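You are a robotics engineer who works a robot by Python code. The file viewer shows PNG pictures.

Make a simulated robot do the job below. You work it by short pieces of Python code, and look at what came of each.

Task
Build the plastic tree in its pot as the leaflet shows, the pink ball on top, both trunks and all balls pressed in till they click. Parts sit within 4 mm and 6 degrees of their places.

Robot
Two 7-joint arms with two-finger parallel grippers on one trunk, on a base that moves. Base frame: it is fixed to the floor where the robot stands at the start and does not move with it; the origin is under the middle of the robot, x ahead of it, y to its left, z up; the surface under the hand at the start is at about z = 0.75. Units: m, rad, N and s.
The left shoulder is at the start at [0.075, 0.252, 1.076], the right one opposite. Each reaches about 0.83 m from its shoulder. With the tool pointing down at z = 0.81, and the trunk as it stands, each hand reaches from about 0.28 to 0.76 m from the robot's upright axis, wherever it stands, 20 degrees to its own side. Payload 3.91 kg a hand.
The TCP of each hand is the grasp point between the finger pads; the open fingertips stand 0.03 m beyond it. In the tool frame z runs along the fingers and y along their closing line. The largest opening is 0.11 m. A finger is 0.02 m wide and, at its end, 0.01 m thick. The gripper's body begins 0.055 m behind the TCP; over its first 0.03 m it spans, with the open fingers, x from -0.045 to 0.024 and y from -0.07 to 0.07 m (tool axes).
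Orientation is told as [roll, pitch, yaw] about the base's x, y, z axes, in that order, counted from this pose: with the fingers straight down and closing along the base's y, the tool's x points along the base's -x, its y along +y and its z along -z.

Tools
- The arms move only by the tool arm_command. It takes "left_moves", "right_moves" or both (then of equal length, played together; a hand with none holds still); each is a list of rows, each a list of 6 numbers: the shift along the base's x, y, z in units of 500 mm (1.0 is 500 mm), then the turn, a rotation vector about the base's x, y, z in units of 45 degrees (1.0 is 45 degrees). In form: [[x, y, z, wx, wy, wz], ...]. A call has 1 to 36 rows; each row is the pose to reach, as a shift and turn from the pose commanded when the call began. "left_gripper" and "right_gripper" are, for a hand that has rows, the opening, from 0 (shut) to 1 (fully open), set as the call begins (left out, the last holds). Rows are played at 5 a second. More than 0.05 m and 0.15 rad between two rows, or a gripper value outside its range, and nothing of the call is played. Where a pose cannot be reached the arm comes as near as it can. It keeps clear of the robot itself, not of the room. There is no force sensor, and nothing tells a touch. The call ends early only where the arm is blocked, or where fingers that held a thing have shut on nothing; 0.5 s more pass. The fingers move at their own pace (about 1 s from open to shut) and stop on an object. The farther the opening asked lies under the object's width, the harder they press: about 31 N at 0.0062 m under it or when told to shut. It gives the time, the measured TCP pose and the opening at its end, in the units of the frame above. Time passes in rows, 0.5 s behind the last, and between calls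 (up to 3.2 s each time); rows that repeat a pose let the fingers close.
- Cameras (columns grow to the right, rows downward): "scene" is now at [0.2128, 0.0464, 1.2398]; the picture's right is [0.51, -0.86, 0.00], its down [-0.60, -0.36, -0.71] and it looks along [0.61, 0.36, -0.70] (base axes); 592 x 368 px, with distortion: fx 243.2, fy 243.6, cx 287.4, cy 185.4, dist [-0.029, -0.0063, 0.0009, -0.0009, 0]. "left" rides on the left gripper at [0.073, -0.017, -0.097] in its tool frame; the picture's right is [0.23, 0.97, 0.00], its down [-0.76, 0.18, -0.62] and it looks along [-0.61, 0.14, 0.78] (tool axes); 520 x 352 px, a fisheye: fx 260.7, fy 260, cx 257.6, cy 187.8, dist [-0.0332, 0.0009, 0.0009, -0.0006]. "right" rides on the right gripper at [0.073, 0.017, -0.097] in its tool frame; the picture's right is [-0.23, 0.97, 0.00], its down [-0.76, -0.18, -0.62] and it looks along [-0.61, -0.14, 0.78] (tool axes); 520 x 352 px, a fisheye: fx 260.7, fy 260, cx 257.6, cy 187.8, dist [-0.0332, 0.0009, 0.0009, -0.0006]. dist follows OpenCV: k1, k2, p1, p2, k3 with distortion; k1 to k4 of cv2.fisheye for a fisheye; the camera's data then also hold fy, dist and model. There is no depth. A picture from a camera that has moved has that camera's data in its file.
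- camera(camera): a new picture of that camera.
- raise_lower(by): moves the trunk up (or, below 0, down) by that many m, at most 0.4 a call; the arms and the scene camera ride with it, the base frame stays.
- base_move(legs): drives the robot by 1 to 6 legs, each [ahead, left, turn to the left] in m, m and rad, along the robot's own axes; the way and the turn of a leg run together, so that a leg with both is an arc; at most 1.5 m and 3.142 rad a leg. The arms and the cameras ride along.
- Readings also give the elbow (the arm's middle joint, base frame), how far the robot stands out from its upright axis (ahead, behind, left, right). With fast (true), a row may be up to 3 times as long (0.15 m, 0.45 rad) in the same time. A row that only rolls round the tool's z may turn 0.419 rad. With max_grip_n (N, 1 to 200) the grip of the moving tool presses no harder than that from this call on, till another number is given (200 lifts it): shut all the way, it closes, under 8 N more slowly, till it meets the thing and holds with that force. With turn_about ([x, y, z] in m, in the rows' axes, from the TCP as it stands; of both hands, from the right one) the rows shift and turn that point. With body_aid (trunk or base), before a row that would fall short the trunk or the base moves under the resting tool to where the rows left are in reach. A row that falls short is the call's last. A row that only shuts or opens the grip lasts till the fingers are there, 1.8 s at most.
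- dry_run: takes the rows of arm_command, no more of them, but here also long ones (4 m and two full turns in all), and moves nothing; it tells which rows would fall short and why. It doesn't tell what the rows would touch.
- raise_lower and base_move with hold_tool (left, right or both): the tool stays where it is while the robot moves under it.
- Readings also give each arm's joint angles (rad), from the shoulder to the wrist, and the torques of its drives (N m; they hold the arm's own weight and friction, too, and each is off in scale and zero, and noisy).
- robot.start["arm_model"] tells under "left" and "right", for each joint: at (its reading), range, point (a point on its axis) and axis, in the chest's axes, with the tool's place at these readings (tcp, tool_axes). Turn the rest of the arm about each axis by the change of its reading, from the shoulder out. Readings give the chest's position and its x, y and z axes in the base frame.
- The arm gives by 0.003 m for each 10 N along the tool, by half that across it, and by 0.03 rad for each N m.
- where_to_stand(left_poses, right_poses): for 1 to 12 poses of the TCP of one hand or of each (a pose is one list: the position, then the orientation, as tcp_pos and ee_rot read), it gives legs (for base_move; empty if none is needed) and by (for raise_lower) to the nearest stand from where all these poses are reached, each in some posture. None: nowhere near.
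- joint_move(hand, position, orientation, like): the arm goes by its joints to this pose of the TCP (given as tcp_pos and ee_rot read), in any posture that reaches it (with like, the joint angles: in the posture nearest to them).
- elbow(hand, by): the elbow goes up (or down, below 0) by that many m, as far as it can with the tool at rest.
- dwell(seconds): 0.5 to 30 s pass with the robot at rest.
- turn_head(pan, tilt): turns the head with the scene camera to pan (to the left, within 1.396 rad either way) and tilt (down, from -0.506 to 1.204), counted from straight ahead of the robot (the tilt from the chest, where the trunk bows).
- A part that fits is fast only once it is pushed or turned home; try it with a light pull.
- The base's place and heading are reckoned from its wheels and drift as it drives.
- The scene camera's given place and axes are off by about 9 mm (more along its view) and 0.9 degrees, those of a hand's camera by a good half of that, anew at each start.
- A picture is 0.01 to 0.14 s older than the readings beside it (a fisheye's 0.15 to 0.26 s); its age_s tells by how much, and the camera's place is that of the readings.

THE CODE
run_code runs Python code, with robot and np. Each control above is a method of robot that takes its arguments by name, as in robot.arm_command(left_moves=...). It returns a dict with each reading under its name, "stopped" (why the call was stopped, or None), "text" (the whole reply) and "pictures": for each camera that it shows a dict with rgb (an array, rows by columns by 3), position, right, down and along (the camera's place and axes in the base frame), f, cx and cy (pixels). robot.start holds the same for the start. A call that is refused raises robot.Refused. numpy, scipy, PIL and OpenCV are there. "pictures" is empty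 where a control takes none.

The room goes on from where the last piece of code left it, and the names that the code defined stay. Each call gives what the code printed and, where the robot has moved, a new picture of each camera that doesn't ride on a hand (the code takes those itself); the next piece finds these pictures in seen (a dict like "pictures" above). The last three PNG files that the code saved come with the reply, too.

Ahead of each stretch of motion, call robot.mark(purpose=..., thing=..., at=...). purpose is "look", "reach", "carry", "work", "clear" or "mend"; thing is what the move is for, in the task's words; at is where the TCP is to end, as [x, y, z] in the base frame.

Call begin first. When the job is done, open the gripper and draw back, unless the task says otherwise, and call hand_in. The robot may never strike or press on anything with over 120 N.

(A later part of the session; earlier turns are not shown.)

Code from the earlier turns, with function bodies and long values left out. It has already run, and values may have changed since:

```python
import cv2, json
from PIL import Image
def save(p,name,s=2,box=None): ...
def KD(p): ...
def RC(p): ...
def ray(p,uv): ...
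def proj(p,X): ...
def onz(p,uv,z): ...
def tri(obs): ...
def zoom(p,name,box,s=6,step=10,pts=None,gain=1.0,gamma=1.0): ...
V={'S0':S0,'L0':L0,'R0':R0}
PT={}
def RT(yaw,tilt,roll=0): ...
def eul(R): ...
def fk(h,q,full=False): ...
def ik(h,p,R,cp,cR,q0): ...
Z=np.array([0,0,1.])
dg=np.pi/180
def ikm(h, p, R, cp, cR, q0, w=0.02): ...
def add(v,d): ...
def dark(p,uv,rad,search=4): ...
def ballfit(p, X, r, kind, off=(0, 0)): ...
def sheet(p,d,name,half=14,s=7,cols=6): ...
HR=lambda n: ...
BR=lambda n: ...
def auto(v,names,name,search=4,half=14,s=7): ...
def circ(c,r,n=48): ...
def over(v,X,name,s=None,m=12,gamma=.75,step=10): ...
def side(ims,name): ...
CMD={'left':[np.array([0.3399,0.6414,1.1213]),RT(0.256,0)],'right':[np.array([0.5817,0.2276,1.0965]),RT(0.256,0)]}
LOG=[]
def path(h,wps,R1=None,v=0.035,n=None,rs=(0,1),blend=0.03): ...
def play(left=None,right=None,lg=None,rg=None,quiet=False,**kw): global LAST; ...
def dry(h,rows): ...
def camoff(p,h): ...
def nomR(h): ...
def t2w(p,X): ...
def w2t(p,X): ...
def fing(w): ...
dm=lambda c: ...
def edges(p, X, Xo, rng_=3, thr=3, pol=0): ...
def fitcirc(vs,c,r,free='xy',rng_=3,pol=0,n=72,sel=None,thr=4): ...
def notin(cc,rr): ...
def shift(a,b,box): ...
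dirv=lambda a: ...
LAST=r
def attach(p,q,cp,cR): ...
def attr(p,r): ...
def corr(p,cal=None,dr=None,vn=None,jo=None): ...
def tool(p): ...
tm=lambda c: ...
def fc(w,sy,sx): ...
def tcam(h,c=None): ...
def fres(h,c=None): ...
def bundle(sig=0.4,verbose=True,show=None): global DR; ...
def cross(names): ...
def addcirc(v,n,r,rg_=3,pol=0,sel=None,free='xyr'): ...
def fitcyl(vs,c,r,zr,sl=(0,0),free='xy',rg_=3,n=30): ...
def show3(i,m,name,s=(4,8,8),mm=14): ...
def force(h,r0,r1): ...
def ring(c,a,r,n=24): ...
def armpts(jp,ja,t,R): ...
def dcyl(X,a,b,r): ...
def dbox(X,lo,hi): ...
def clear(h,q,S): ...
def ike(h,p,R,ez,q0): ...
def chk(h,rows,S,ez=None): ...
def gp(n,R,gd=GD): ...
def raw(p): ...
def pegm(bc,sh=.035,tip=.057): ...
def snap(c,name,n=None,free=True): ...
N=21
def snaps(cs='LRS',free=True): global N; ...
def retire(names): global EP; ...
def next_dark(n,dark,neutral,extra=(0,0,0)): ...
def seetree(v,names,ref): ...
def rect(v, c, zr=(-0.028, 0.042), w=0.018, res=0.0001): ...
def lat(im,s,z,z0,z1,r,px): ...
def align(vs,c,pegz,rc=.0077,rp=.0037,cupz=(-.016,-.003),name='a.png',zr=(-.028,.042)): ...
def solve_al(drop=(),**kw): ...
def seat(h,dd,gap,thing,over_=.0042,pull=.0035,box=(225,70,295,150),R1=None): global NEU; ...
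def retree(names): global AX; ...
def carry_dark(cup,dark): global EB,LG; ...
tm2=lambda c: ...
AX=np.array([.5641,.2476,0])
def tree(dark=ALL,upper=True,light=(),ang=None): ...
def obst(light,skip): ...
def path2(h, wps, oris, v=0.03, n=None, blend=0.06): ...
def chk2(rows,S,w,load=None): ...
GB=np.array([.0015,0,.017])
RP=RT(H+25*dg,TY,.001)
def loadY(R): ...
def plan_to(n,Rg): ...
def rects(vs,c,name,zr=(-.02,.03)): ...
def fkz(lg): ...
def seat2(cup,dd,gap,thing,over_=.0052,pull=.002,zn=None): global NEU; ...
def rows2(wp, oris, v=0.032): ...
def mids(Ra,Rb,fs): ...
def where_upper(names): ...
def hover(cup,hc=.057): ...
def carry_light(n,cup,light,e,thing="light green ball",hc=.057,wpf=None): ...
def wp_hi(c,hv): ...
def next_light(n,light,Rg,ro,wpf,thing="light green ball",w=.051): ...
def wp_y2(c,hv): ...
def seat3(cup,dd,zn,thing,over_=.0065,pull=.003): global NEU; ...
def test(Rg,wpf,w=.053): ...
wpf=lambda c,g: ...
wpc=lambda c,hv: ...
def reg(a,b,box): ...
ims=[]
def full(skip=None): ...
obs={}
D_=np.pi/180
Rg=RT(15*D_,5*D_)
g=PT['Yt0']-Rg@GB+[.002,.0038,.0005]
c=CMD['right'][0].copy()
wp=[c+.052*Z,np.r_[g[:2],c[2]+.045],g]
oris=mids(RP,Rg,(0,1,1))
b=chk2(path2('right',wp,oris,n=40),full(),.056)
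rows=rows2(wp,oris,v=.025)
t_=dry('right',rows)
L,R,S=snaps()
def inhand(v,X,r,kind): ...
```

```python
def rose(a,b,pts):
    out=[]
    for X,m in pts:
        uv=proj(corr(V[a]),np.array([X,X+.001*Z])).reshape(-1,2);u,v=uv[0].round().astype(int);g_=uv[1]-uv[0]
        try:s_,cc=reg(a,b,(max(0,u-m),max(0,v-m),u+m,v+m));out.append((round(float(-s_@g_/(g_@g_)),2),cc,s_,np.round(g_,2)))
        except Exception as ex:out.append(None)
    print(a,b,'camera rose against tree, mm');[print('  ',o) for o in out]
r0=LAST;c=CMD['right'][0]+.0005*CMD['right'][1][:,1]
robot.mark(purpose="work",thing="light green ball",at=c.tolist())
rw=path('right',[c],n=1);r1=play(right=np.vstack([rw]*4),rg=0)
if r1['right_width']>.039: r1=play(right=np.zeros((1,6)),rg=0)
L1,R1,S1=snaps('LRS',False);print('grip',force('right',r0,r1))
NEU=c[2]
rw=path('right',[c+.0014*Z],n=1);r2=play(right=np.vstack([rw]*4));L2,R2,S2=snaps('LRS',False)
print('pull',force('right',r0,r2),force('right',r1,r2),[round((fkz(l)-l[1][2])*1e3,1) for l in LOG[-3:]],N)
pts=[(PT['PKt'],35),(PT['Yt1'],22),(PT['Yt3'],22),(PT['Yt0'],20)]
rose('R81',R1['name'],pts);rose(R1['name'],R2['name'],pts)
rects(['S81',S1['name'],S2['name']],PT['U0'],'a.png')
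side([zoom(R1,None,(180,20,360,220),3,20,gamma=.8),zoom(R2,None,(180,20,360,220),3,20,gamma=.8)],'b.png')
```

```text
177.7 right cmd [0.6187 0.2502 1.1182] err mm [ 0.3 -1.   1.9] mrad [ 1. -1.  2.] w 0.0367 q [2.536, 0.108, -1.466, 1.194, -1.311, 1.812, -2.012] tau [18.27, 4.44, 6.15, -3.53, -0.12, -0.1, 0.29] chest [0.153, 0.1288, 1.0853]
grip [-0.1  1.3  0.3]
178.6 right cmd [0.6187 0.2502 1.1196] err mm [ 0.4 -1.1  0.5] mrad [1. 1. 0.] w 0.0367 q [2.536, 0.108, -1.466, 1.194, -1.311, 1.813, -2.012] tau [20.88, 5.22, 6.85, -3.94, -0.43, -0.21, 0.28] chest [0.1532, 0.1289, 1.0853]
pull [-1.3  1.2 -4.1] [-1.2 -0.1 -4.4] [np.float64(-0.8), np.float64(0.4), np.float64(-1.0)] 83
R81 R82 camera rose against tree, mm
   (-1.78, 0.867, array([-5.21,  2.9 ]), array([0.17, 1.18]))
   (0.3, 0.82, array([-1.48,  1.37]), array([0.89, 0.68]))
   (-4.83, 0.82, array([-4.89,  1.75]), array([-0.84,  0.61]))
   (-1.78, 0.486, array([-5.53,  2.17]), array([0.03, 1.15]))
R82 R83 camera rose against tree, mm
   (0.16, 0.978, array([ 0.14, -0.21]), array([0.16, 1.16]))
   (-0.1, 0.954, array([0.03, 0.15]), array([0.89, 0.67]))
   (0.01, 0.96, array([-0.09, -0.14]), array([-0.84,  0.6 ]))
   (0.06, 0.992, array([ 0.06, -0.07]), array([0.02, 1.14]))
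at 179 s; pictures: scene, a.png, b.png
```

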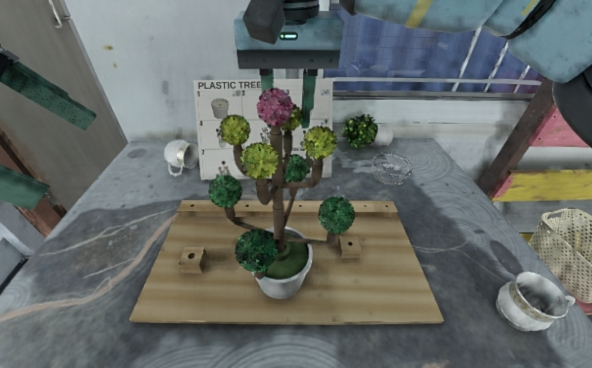

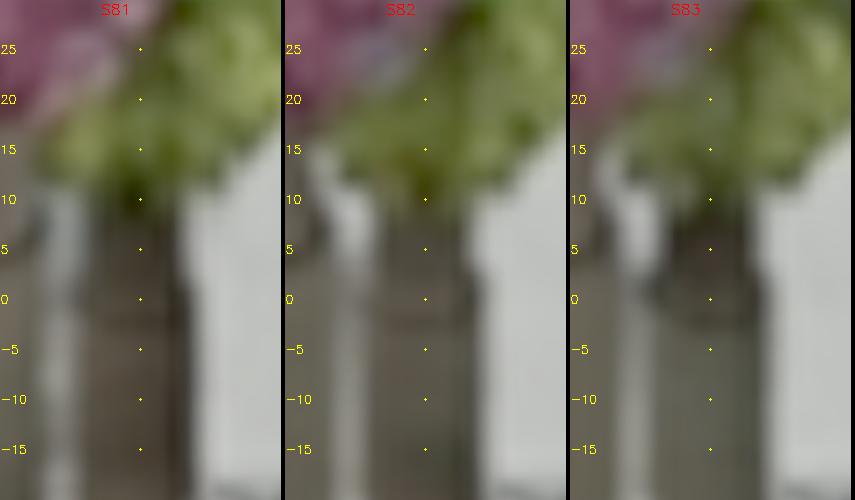

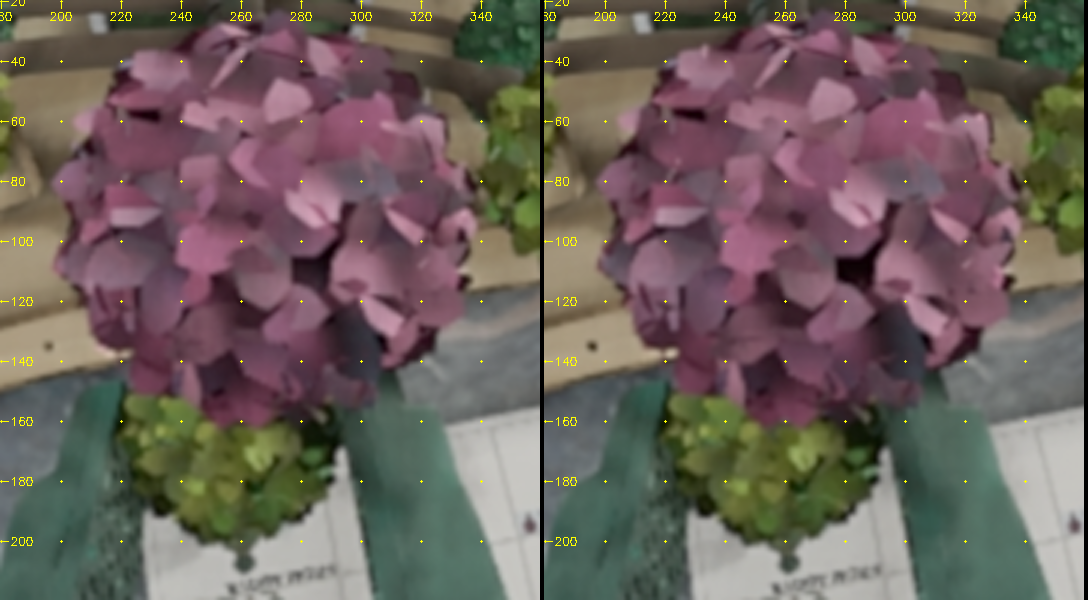

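```python
c=CMD['right'][0].copy();R0_=CMD['right'][1]
for yaw,tl in ((30,45),(40,40),(50,35),(50,45),(60,30),(60,40),(75,30),(75,40)):
    Rg=RT(yaw*D_,tl*D_);g=PT['Da3']-Rg@GB+[.0005,.003,.0]
    wp=[c+[.002,0,.048],np.array([.615,.13,1.15]),g-.075*Rg[:,2],g];oris=mids(R0_,Rg,(0,.35,1,1))
    print(yaw,tl,g,len(rows2(wp,oris)));chk2(path2('right',wp,oris,n=60)[10:],full('Da3'),.068);dry('right',rows2(wp,oris))
```

```text
30 45 [0.5531 0.1577 1.0014] 12
clearance mm {'body': (24, 45), 'flange': (58, 49), 'j6': (101, 48), 'fore': (107, 0), 'elb': (145, 0), 'cam': (75, 0), 'fing': (0, 23), 'ik': (-3, 35)} elbow [ 0.555  -0.1941  1.1176] [ 2.25  0.6  -1.47  2.39 -2.15  1.57 -1.62] -2.06
every row is in reach
40 40 [0.5551 0.1569 1.0024] 12
clearance mm {'body': (21, 45), 'flange': (53, 48), 'j6': (97, 49), 'fore': (106, 0), 'elb': (144, 0), 'cam': (74, 0), 'fing': (1, 23), 'ik': (0, 0)} elbow [ 0.5509 -0.2136  1.1024] [ 2.19  0.66 -1.38  2.35 -2.03  1.48 -1.89] -2.06
every row is in reach
50 35 [0.5571 0.1567 1.0031] 13
clearance mm {'body': (18, 43), 'flange': (46, 49), 'j6': (94, 49), 'fore': (106, 0), 'elb': (144, 0), 'cam': (74, 0), 'fing': (3, 22), 'ik': (0, 0)} elbow [ 0.5492 -0.2212  1.0892] [ 2.13  0.68 -1.29  2.28 -1.88  1.44 -2.16] -2.19
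every row is in reach
50 45 [0.5556 0.1548 1.0014] 14
clearance mm {'body': (31, 47), 'flange': (66, 48), 'j6': (112, 49), 'fore': (107, 0), 'elb': (145, 0), 'cam': (75, 0), 'fing': (6, 22), 'ik': (0, 0)} elbow [ 0.5415 -0.2414  1.0718] [ 2.07  0.74 -1.29  2.39 -2.09  1.35 -2.1 ] -2.13
every row is in reach
60 30 [0.559  0.1569 1.0038] 14
clearance mm {'body': (14, 42), 'flange': (39, 48), 'j6': (91, 48), 'fore': (105, 0), 'elb': (144, 0), 'cam': (73, 0), 'fing': (4, 22), 'ik': (0, 0)} elbow [ 0.5495 -0.2204  1.0858] [ 2.12  0.68 -1.26  2.19 -1.73  1.43 -2.41] -2.45
every row is in reach
60 40 [0.5577 0.1547 1.0024] 15
clearance mm {'body': (27, 47), 'flange': (59, 48), 'j6': (109, 48), 'fore': (106, 0), 'elb': (144, 0), 'cam': (74, 0), 'fing': (7, 17), 'ik': (0, 0)} elbow [ 0.5397 -0.2453  1.0648] [ 2.03  0.76 -1.22  2.31 -1.9   1.32 -2.37] -2.41
every row is in reach
75 30 [0.5607 0.1562 1.0038] 16
clearance mm {'body': (17, 42), 'flange': (41, 49), 'j6': (97, 49), 'fore': (105, 0), 'elb': (143, 0), 'cam': (73, 0), 'fing': (7, 17), 'ik': (0, 0)} elbow [ 0.5479 -0.2242  1.0592] [ 2.01  0.68 -1.14  2.14 -1.64  1.44 -2.76] -2.79
every row is in reach
75 40 [0.5601 0.1537 1.0024] 17
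clearance mm {'body': (30, 47), 'flange': (61, 49), 'j6': (117, 48), 'fore': (106, 0), 'elb': (144, 0), 'cam': (74, 0), 'fing': (8, 16), 'ik': (0, 0)} elbow [ 0.534  -0.2526  1.0377] [ 1.91  0.77 -1.09  2.23 -1.73  1.28 -2.77] -2.81
every row is in reach
at 179 s; pictures: scene
```

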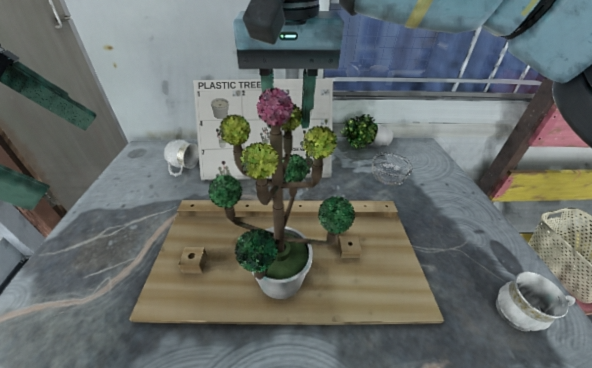

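```python
c=CMD['right'][0].copy();c[2]=NEU
Rg=RT(50*D_,45*D_);g=PT['Da3']-Rg@GB+[.0008,.0032,.0]
wp=[c+[.004,0,.058],np.array([.635,.12,1.17]),g-.095*Rg[:,2]+[.005,-.008,0],g-.04*Rg[:,2],g];oris=mids(R0_,Rg,(0,.3,1,1,1))
fine=path2('right',wp,oris,n=80)
b0=chk2(fine,full(),.07);b=chk2(fine[16:],full('Da3'),.07);t_=dry('right',rows2(wp,oris))
assert b0['fing']>=5 and min(v for k,v in b.items() if k!='ik')>15 and 'every row' in t_
robot.mark(purpose="clear",thing="light green ball",at=wp[0].tolist())
play(right=path('right',[c],n=1),rg=.07)
robot.mark(purpose="reach",thing="dark green ball",at=g.tolist())
play(right=rows2(wp,oris))
L,R,S=snaps();print(N)
print(R['name'],inhand(R['name'],PT['Da3'],.0255,'D'),ballfit.r)
zoom(R,'a.png',(100,0,400,260),3,20,np.vstack([ballfit.E,proj(corr(R),t2w(R,fing(.07)))]),gamma=.8)
print('R82',inhand('R82',PT['Yt0'],.019,'Y'),'R80',inhand('R80',PT['PKt'],.02,'P'),'R77',inhand('R77',t2w(V['R77'],GB),.02,'P'))
```

```text
clearance mm {'body': (22, 0), 'flange': (63, 0), 'j6': (112, 78), 'fore': (81, 0), 'elb': (133, 0), 'cam': (45, 0), 'fing': (7, 70), 'ik': (-61, 58)} elbow [ 0.5413 -0.242   1.075 ] [ 2.08  0.75 -1.3   2.39 -2.09  1.34 -2.09] -2.17
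clearance mm {'body': (31, 60), 'flange': (65, 63), 'j6': (112, 62), 'fore': (121, 0), 'elb': (155, 0), 'cam': (89, 0), 'fing': (19, 27), 'ik': (-61, 42)} elbow [ 0.5422 -0.2392  1.0638] [ 2.04  0.74 -1.25  2.39 -2.09  1.38 -2.11] -2.18
every row is in reach
179.3 right cmd [0.6187 0.2502 1.1182] err mm [ 0.7 -1.1  2.2] mrad [1. 1. 0.] w 0.0697 q [2.536, 0.108, -1.466, 1.192, -1.311, 1.813, -2.014] tau [18.46, 3.7, 6.76, -2.66, -0.07, -0.31, 0.37] chest [0.1531, 0.1288, 1.0853]
182.7 right cmd [0.5559 0.155  1.0014] err mm [ 0.  -0.7 -0.3] mrad [-0. -1.  4.] w 0.0697 q [2.21, 0.766, -1.445, 2.382, -2.07, 1.248, -2.047] tau [14.18, 1.83, 7.03, -2.57, -0.6, -0.65, 0.39] chest [0.1534, 0.1293, 1.0881]
84
R84 (array([ 0.0002, -0.0004,  0.0189]), array([257.2405, 163.5482])) 0.02494200902196452
R82 (array([-0.0024, -0.0016,  0.0222]), array([256.2186, 164.7051])) R80 (array([ 0.0018, -0.001 ,  0.0162]), array([255.3193, 164.0658])) R77 (array([ 0.0013, -0.0009,  0.0166]), array([255.7223, 164.5369]))
at 183 s; pictures: scene, a.png
```

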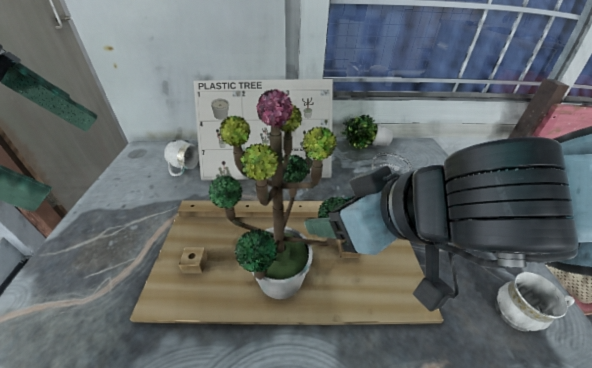

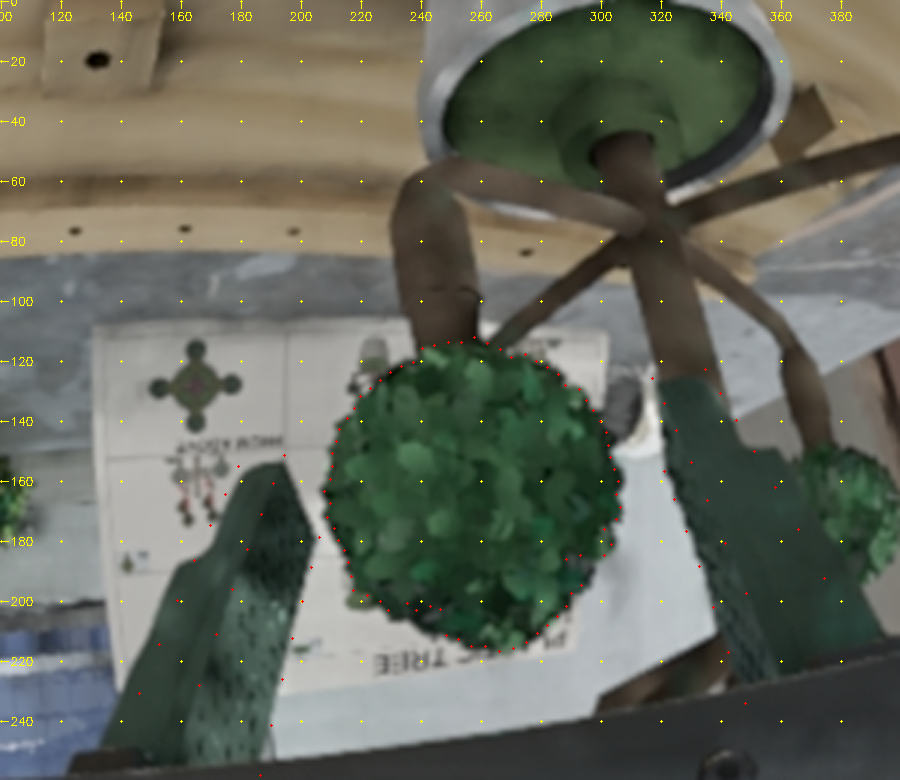

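```python
r0=LAST;c=CMD['right'][0].copy()
robot.mark(purpose="work",thing="dark green ball",at=c.tolist())
r1=play(right=np.zeros((1,6)),rg=0)
L1,R1,S1=snaps('LRS',False);print('grip',force('right',r0,r1))
NEU=c[2]
rw=path('right',[c+.0013*Z],n=1);r2=play(right=np.vstack([rw]*4));L2,R2,S2=snaps('LRS',False)
print('pull',force('right',r0,r2),force('right',r1,r2),[round((fkz(l)-l[1][2])*1e3,1) for l in LOG[-3:]],N)
pts=[(PT['Da3']-.062*Z,16),(AX+.90*Z,18),(PT['Da3'],30)]
rose('R84',R1['name'],pts);rose(R1['name'],R2['name'],pts)
side([zoom(v,None,(220,45,275,125),8,10,gamma=.6) for v in (V['R84'],R1,R2)],'b.png')
```

```text
183.8 right cmd [0.5559 0.155  1.0014] err mm [ 0.2 -1.  -0.3] mrad [-0. -1.  2.] w 0.0499 q [2.21, 0.768, -1.445, 2.382, -2.07, 1.248, -2.046] tau [13.64, 2.13, 6.23, -2.54, -0.65, -0.63, 0.28] chest [0.1534, 0.1292, 1.0881]
grip [-0.8 -0.8  1.4]
184.7 right cmd [0.5559 0.155  1.0027] err mm [ 0.4 -0.6 -1.3] mrad [-3.  2.  4.] w 0.0499 q [2.211, 0.766, -1.443, 2.381, -2.065, 1.248, -2.049] tau [16.63, 1.51, 9.18, -3.07, -1.16, -0.86, 0.26] chest [0.1537, 0.1294, 1.088]
pull [-0.1  0.6 -5.4] [ 0.7  1.4 -6.9] [np.float64(0.2), np.float64(0.2), np.float64(-0.7)] 86
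R84 R85 camera rose against tree, mm
   (-0.24, 0.973, array([0.62, 0.21]), array([0.22, 1.27]))
   (-0.05, 0.953, array([ 0.86, -0.22]), array([0.29, 0.91]))
   (-0.9, 0.679, array([1.01, 1.54]), array([0.31, 1.86]))
R85 R86 camera rose against tree, mm
   (0.06, 0.995, array([-0.01, -0.08]), array([0.22, 1.27]))
   (-0.05, 0.964, array([-0.16,  0.1 ]), array([0.29, 0.91]))
   (0.04, 0.908, array([ 0.01, -0.07]), array([0.31, 1.86]))
at 185 s; pictures: scene, b.png
```

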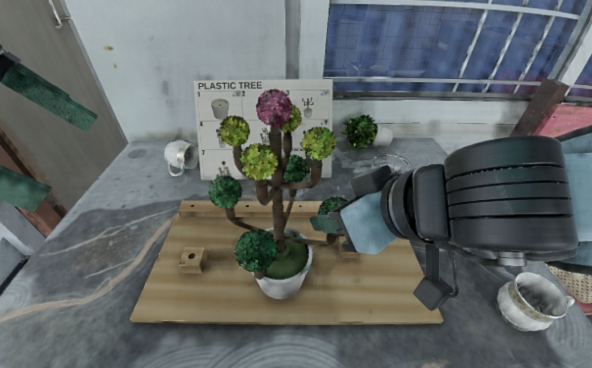

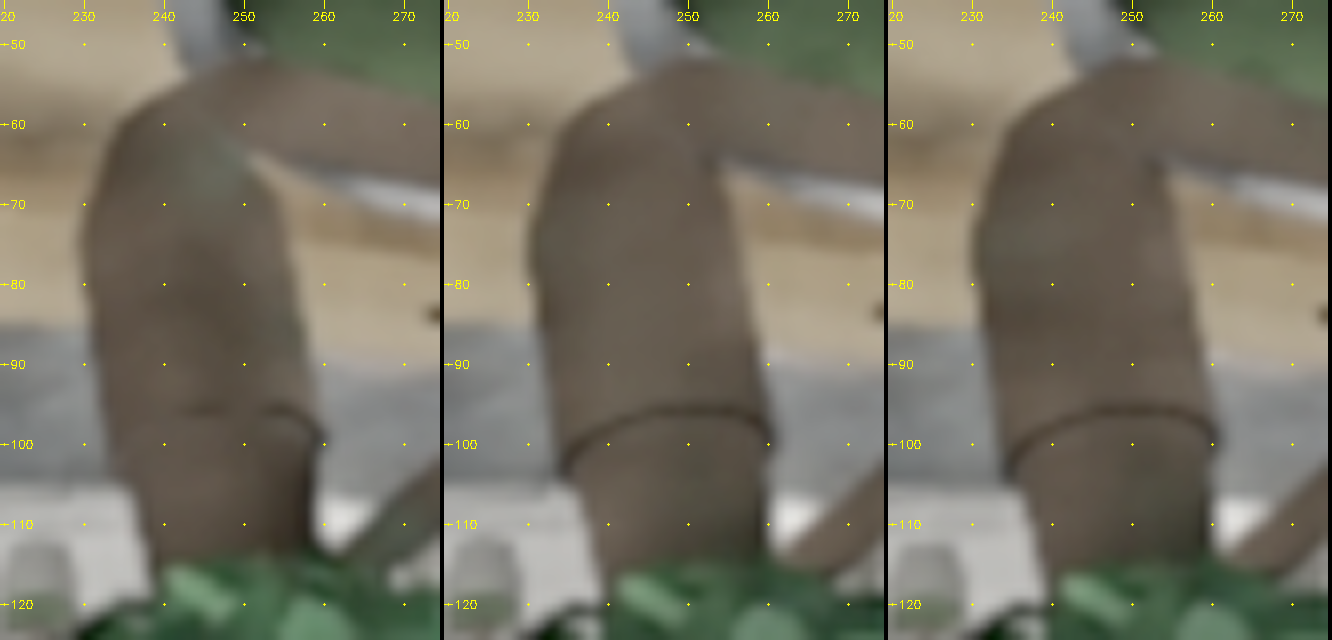

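```python
(R,)=snaps('R',False);rose('R85',R['name'],pts)
s_,cc=reg('R85',R['name'],(225,55,262,90));assert np.abs(s_).max()<.4
c=CMD['right'][0].copy();c[2]=NEU;Rg=CMD['right'][1]
wp=[c-.055*Rg[:,2],np.array([.545,.0,1.06])]
fine=path2('right',wp,[Rg,Rg],n=40);b=chk2(fine,full(),.08);t_=dry('right',rows2(wp,[Rg,Rg]))
assert b['fing']>=6 and b['body']>15 and 'every row' in t_
robot.mark(purpose="clear",thing="dark green ball",at=wp[-1].tolist())
play(right=path('right',[c],n=1),rg=.08)
play(right=rows2(wp,[Rg,Rg],v=.026))
L,R,S=snaps();print(N)
zoom(S,'a.png',(170,70,400,320),4,20,gamma=.8)
side([np.ascontiguousarray(np.rot90(cv2.resize(p['rgb'],None,fx=1.6,fy=1.6,interpolation=cv2.INTER_CUBIC),2)) for p in (L,R)],'b.png')
```

```text
R85 R87 camera rose against tree, mm
   (0.06, 0.995, array([-0.01, -0.08]), array([0.22, 1.27]))
   (-0.05, 0.964, array([-0.16,  0.1 ]), array([0.29, 0.91]))
   (0.04, 0.907, array([ 0.  , -0.08]), array([0.31, 1.86]))
clearance mm {'body': (30, 0), 'flange': (66, 0), 'j6': (112, 0), 'fore': (155, 0), 'elb': (275, 0), 'cam': (99, 0), 'fing': (12, 0), 'ik': (-141, 28)} elbow [ 0.4137 -0.3907  1.1086] [ 2.34  1.33 -1.27  2.46 -1.52  1.19 -2.54] -2.54
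right hand would fall short: row 4, 5 (row 4: joint 4 at its end (1 is at the shoulder); short by 0.012 m and 0.0 rad; another posture of the arm reaches the last pose; with body_aid the robot looks for a place from which the rows are in reach)
Traceback (most recent call last):
  File "code102", line 6, in <module>
    assert b['fing']>=6 and b['body']>15 and 'every row' in t_
           ^^^^^^^^^^^^^^^^^^^^^^^^^^^^^^^^^^^^^^^^^^^^^^^^^^^
AssertionError
at 185 s; pictures: scene
```

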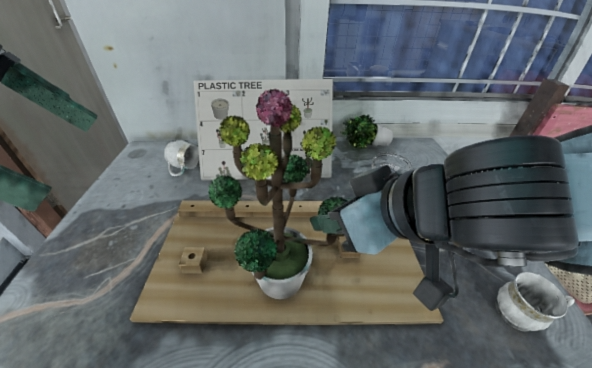

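```python
Re=RT(62*D_,38*D_)
wp=[c-.05*Rg[:,2],np.array([.56,.02,1.06])];oris=mids(Rg,Re,(.25,1))
fine=path2('right',wp,oris,n=40);b=chk2(fine,full(),.08);t_=dry('right',rows2(wp,oris,v=.026))
assert b['fing']>=6 and b['body']>15 and 'every row' in t_
robot.mark(purpose="clear",thing="dark green ball",at=wp[-1].tolist())
play(right=path('right',[c],n=1),rg=.08)
play(right=rows2(wp,oris,v=.026))
L,R,S=snaps();print(N)
zoom(S,'a.png',(170,70,400,320),4,20,gamma=.8)
side([np.ascontiguousarray(np.rot90(cv2.resize(p['rgb'],None,fx=1.6,fy=1.6,interpolation=cv2.INTER_CUBIC),2)) for p in (L,R)],'b.png')
```

```text
clearance mm {'body': (30, 0), 'flange': (66, 0), 'j6': (112, 0), 'fore': (155, 0), 'elb': (275, 0), 'cam': (99, 0), 'fing': (12, 0), 'ik': (0, 0)} elbow [ 0.4486 -0.3659  1.099 ] [ 2.19  1.21 -1.13  2.35 -1.43  1.28 -2.76] -2.76
every row is in reach
185.5 right cmd [0.5559 0.155  1.0014] err mm [0.5 0.8 0.1] mrad [-3.  0.  2.] w 0.0797 q [2.211, 0.766, -1.443, 2.382, -2.065, 1.25, -2.047] tau [13.69, 1.98, 6.63, -1.91, -0.63, -0.53, 0.32] chest [0.1534, 0.1293, 1.0881]
187.3 right cmd [0.56 0.02 1.06] err mm [ 1.7 -1.3  1.2] mrad [7. 1. 2.] w 0.0797 q [2.325, 1.229, -1.29, 2.34, -1.403, 1.225, -2.782] tau [10.57, -0.45, 6.39, -3.56, -0.33, -0.79, 0.36] chest [0.1534, 0.1292, 1.0878]
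88
at 187 s; pictures: scene, a.png, b.png
```

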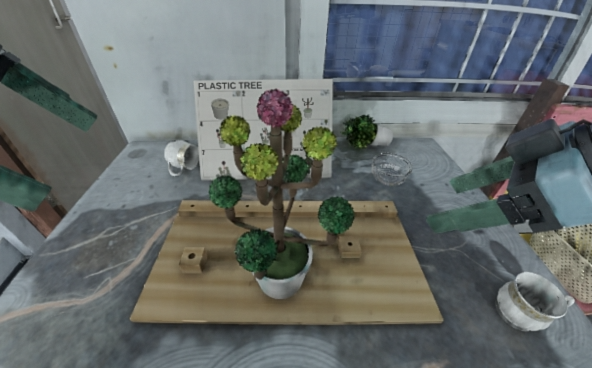

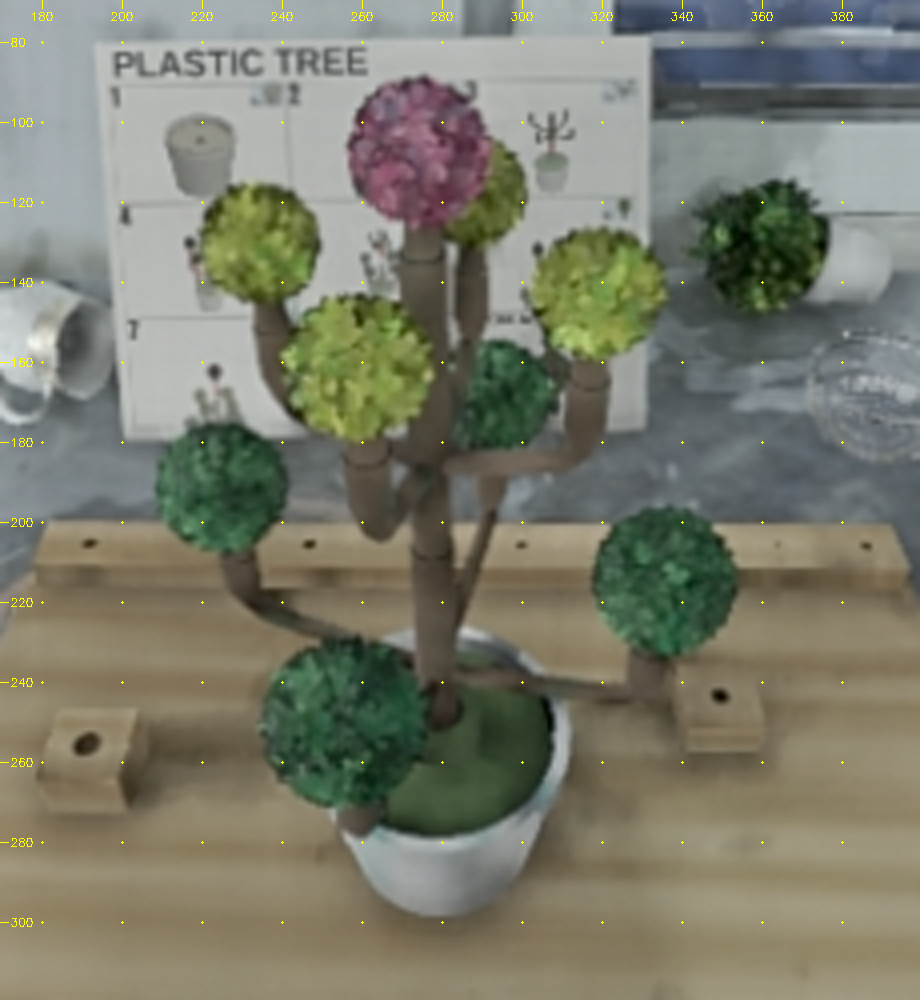

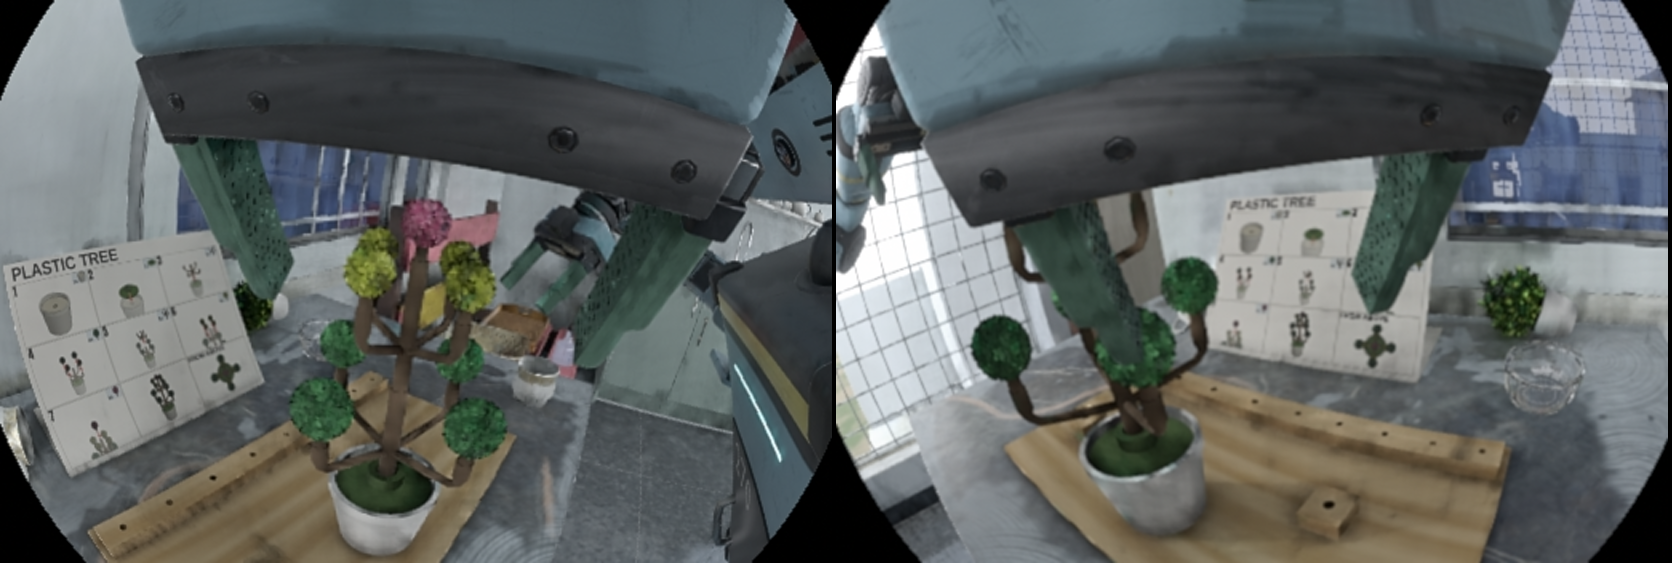

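```python
names=['Yt%d'%k for k in range(4)]+['Da%d'%k for k in range(4)]+['PKt']
oS=auto('S88',names,None);oL=auto('L88',names,None)
def tri2(obs):
    A=np.zeros((3,3));b=np.zeros(3)
    for v,uv in obs:
        q=corr(V[v]);d=ray(q,uv);M=np.eye(3)-np.outer(d,d);A+=M;b+=M@q['position']
    return np.linalg.solve(A,b)
F={n:tri2([('S88',oS[n]),('L88',oL[n])]) for n in names if n in oS and n in oL}
for n in F:print(n,np.round(F[n],4))
for t in ('Yt','Da'):
    P_=np.array([F[t+str(k)] for k in range(4)]);m=P_.mean(0);z_=((P_-m)[:,0]+1j*(P_-m)[:,1])*np.exp(-1j*np.arange(4)*np.pi/2)
    print(t,'centre',m,'radii',abs(z_),'angle',np.degrees(np.angle(z_.mean())))
up=lambda im:cv2.resize(np.asarray(im),None,fx=1.5,fy=1.5,interpolation=cv2.INTER_CUBIC)
side([up(robot.start['pictures']['scene']['rgb']),up(V['S88']['rgb'])],'a.png')
```

```text
Yt0 [287.8 117.7] [ 0.2 -1. ] r 0.0177 35
Yt1 [234.4 130.6] [-0.1 -1.3] r 0.018 72
Yt2 [259.  161.5] [ 0.1 -1.4] r 0.0195 67
Yt3 [318.8 143.2] [-0.3 -1.2] r 0.0187 72
Da0 [293.7 168.6] [ 1.3 -0.5] r 0.0243 63
Da1 [224.9 191.6] [ 0.1 -0. ] r 0.0252 72
Da2 [256.1 249.9] [ 0.5 -0.3] r 0.0259 65
Da3 [335.4 215. ] [-0.   0.2] r 0.0256 72
PKt [274.6 108.1] [ 0.6 -0. ] r 0.0195 72
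Yt0 [283.4 195.2] [ 1.2 -0.2] r 0.0211 51
Yt1 [287.5 181.7] [0.4 0.7] r 0.0195 60
Yt2 [225.8 172.5] [1.9 0.6] r 0.0195 60
Yt3 [231.2 187.2] [ 0.1 -0.7] r 0.0195 49
Da0 [304.5 136.2] [ 0.3 -0.5] r 0.0253 62
Da1 [318.3  95.6] [ 0.3 -0.1] r 0.026 72
Da2 [222.8  83.7] [ 0.5 -0.4] r 0.0258 72
Da3 [231.9 126.5] [-0.  -0.7] r 0.0253 52
PKt [253.7 211.6] [ 2.2 -0.7] r 0.0203 61
Yt0 [0.6192 0.2463 1.1002]
Yt1 [0.565  0.3013 1.1016]
Yt2 [0.5115 0.2492 1.1006]
Yt3 [0.5621 0.1938 1.1006]
Da0 [0.6549 0.2448 0.9863]
Da1 [0.5667 0.3363 0.9884]
Da2 [0.4773 0.2501 0.9878]
Da3 [0.5621 0.1601 0.9874]
PKt [0.5662 0.2476 1.1365]
Yt centre [0.5644 0.2477 1.1008] radii [0.0548 0.0537 0.0529 0.0539] angle -1.5559122531164296
Da centre [0.5653 0.2478 0.9875] radii [0.0897 0.0885 0.088  0.0877] angle -1.5926513182113808
at 187 s; pictures: a.png
```

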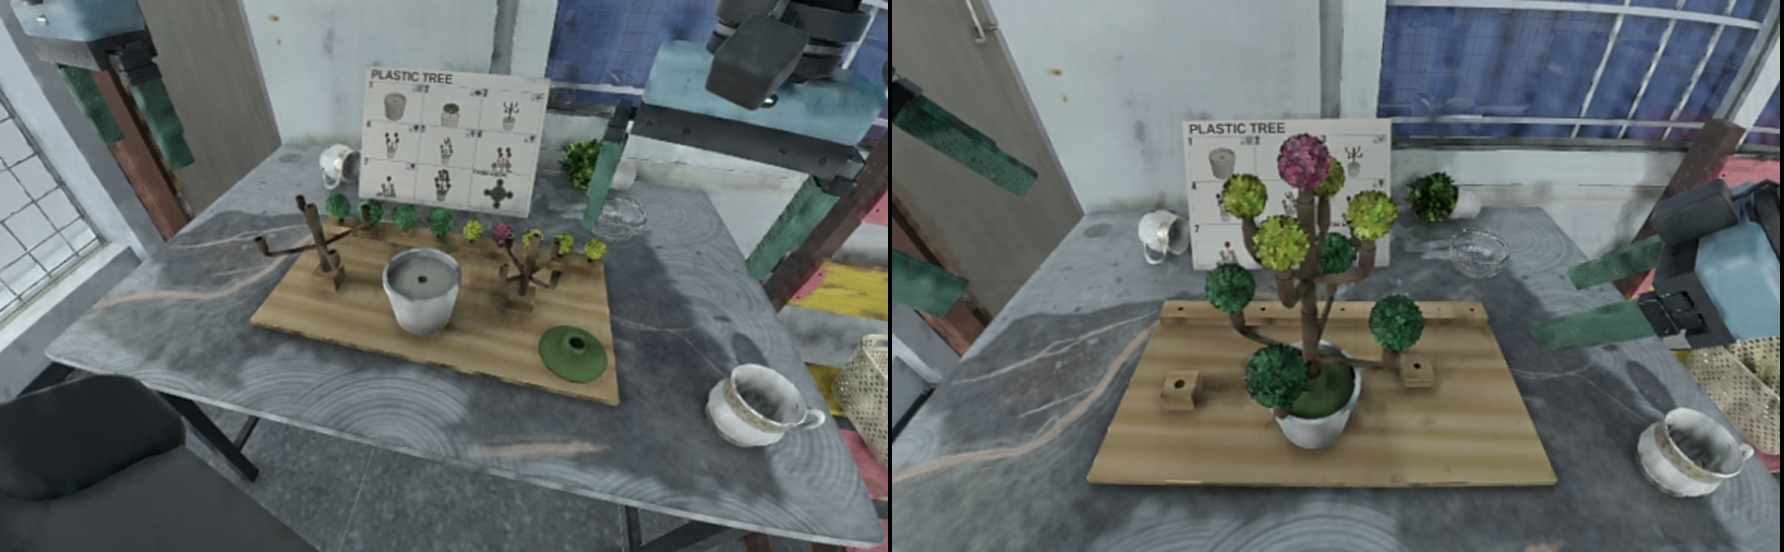

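Request:
hand_in()

```text
Handed in.
```

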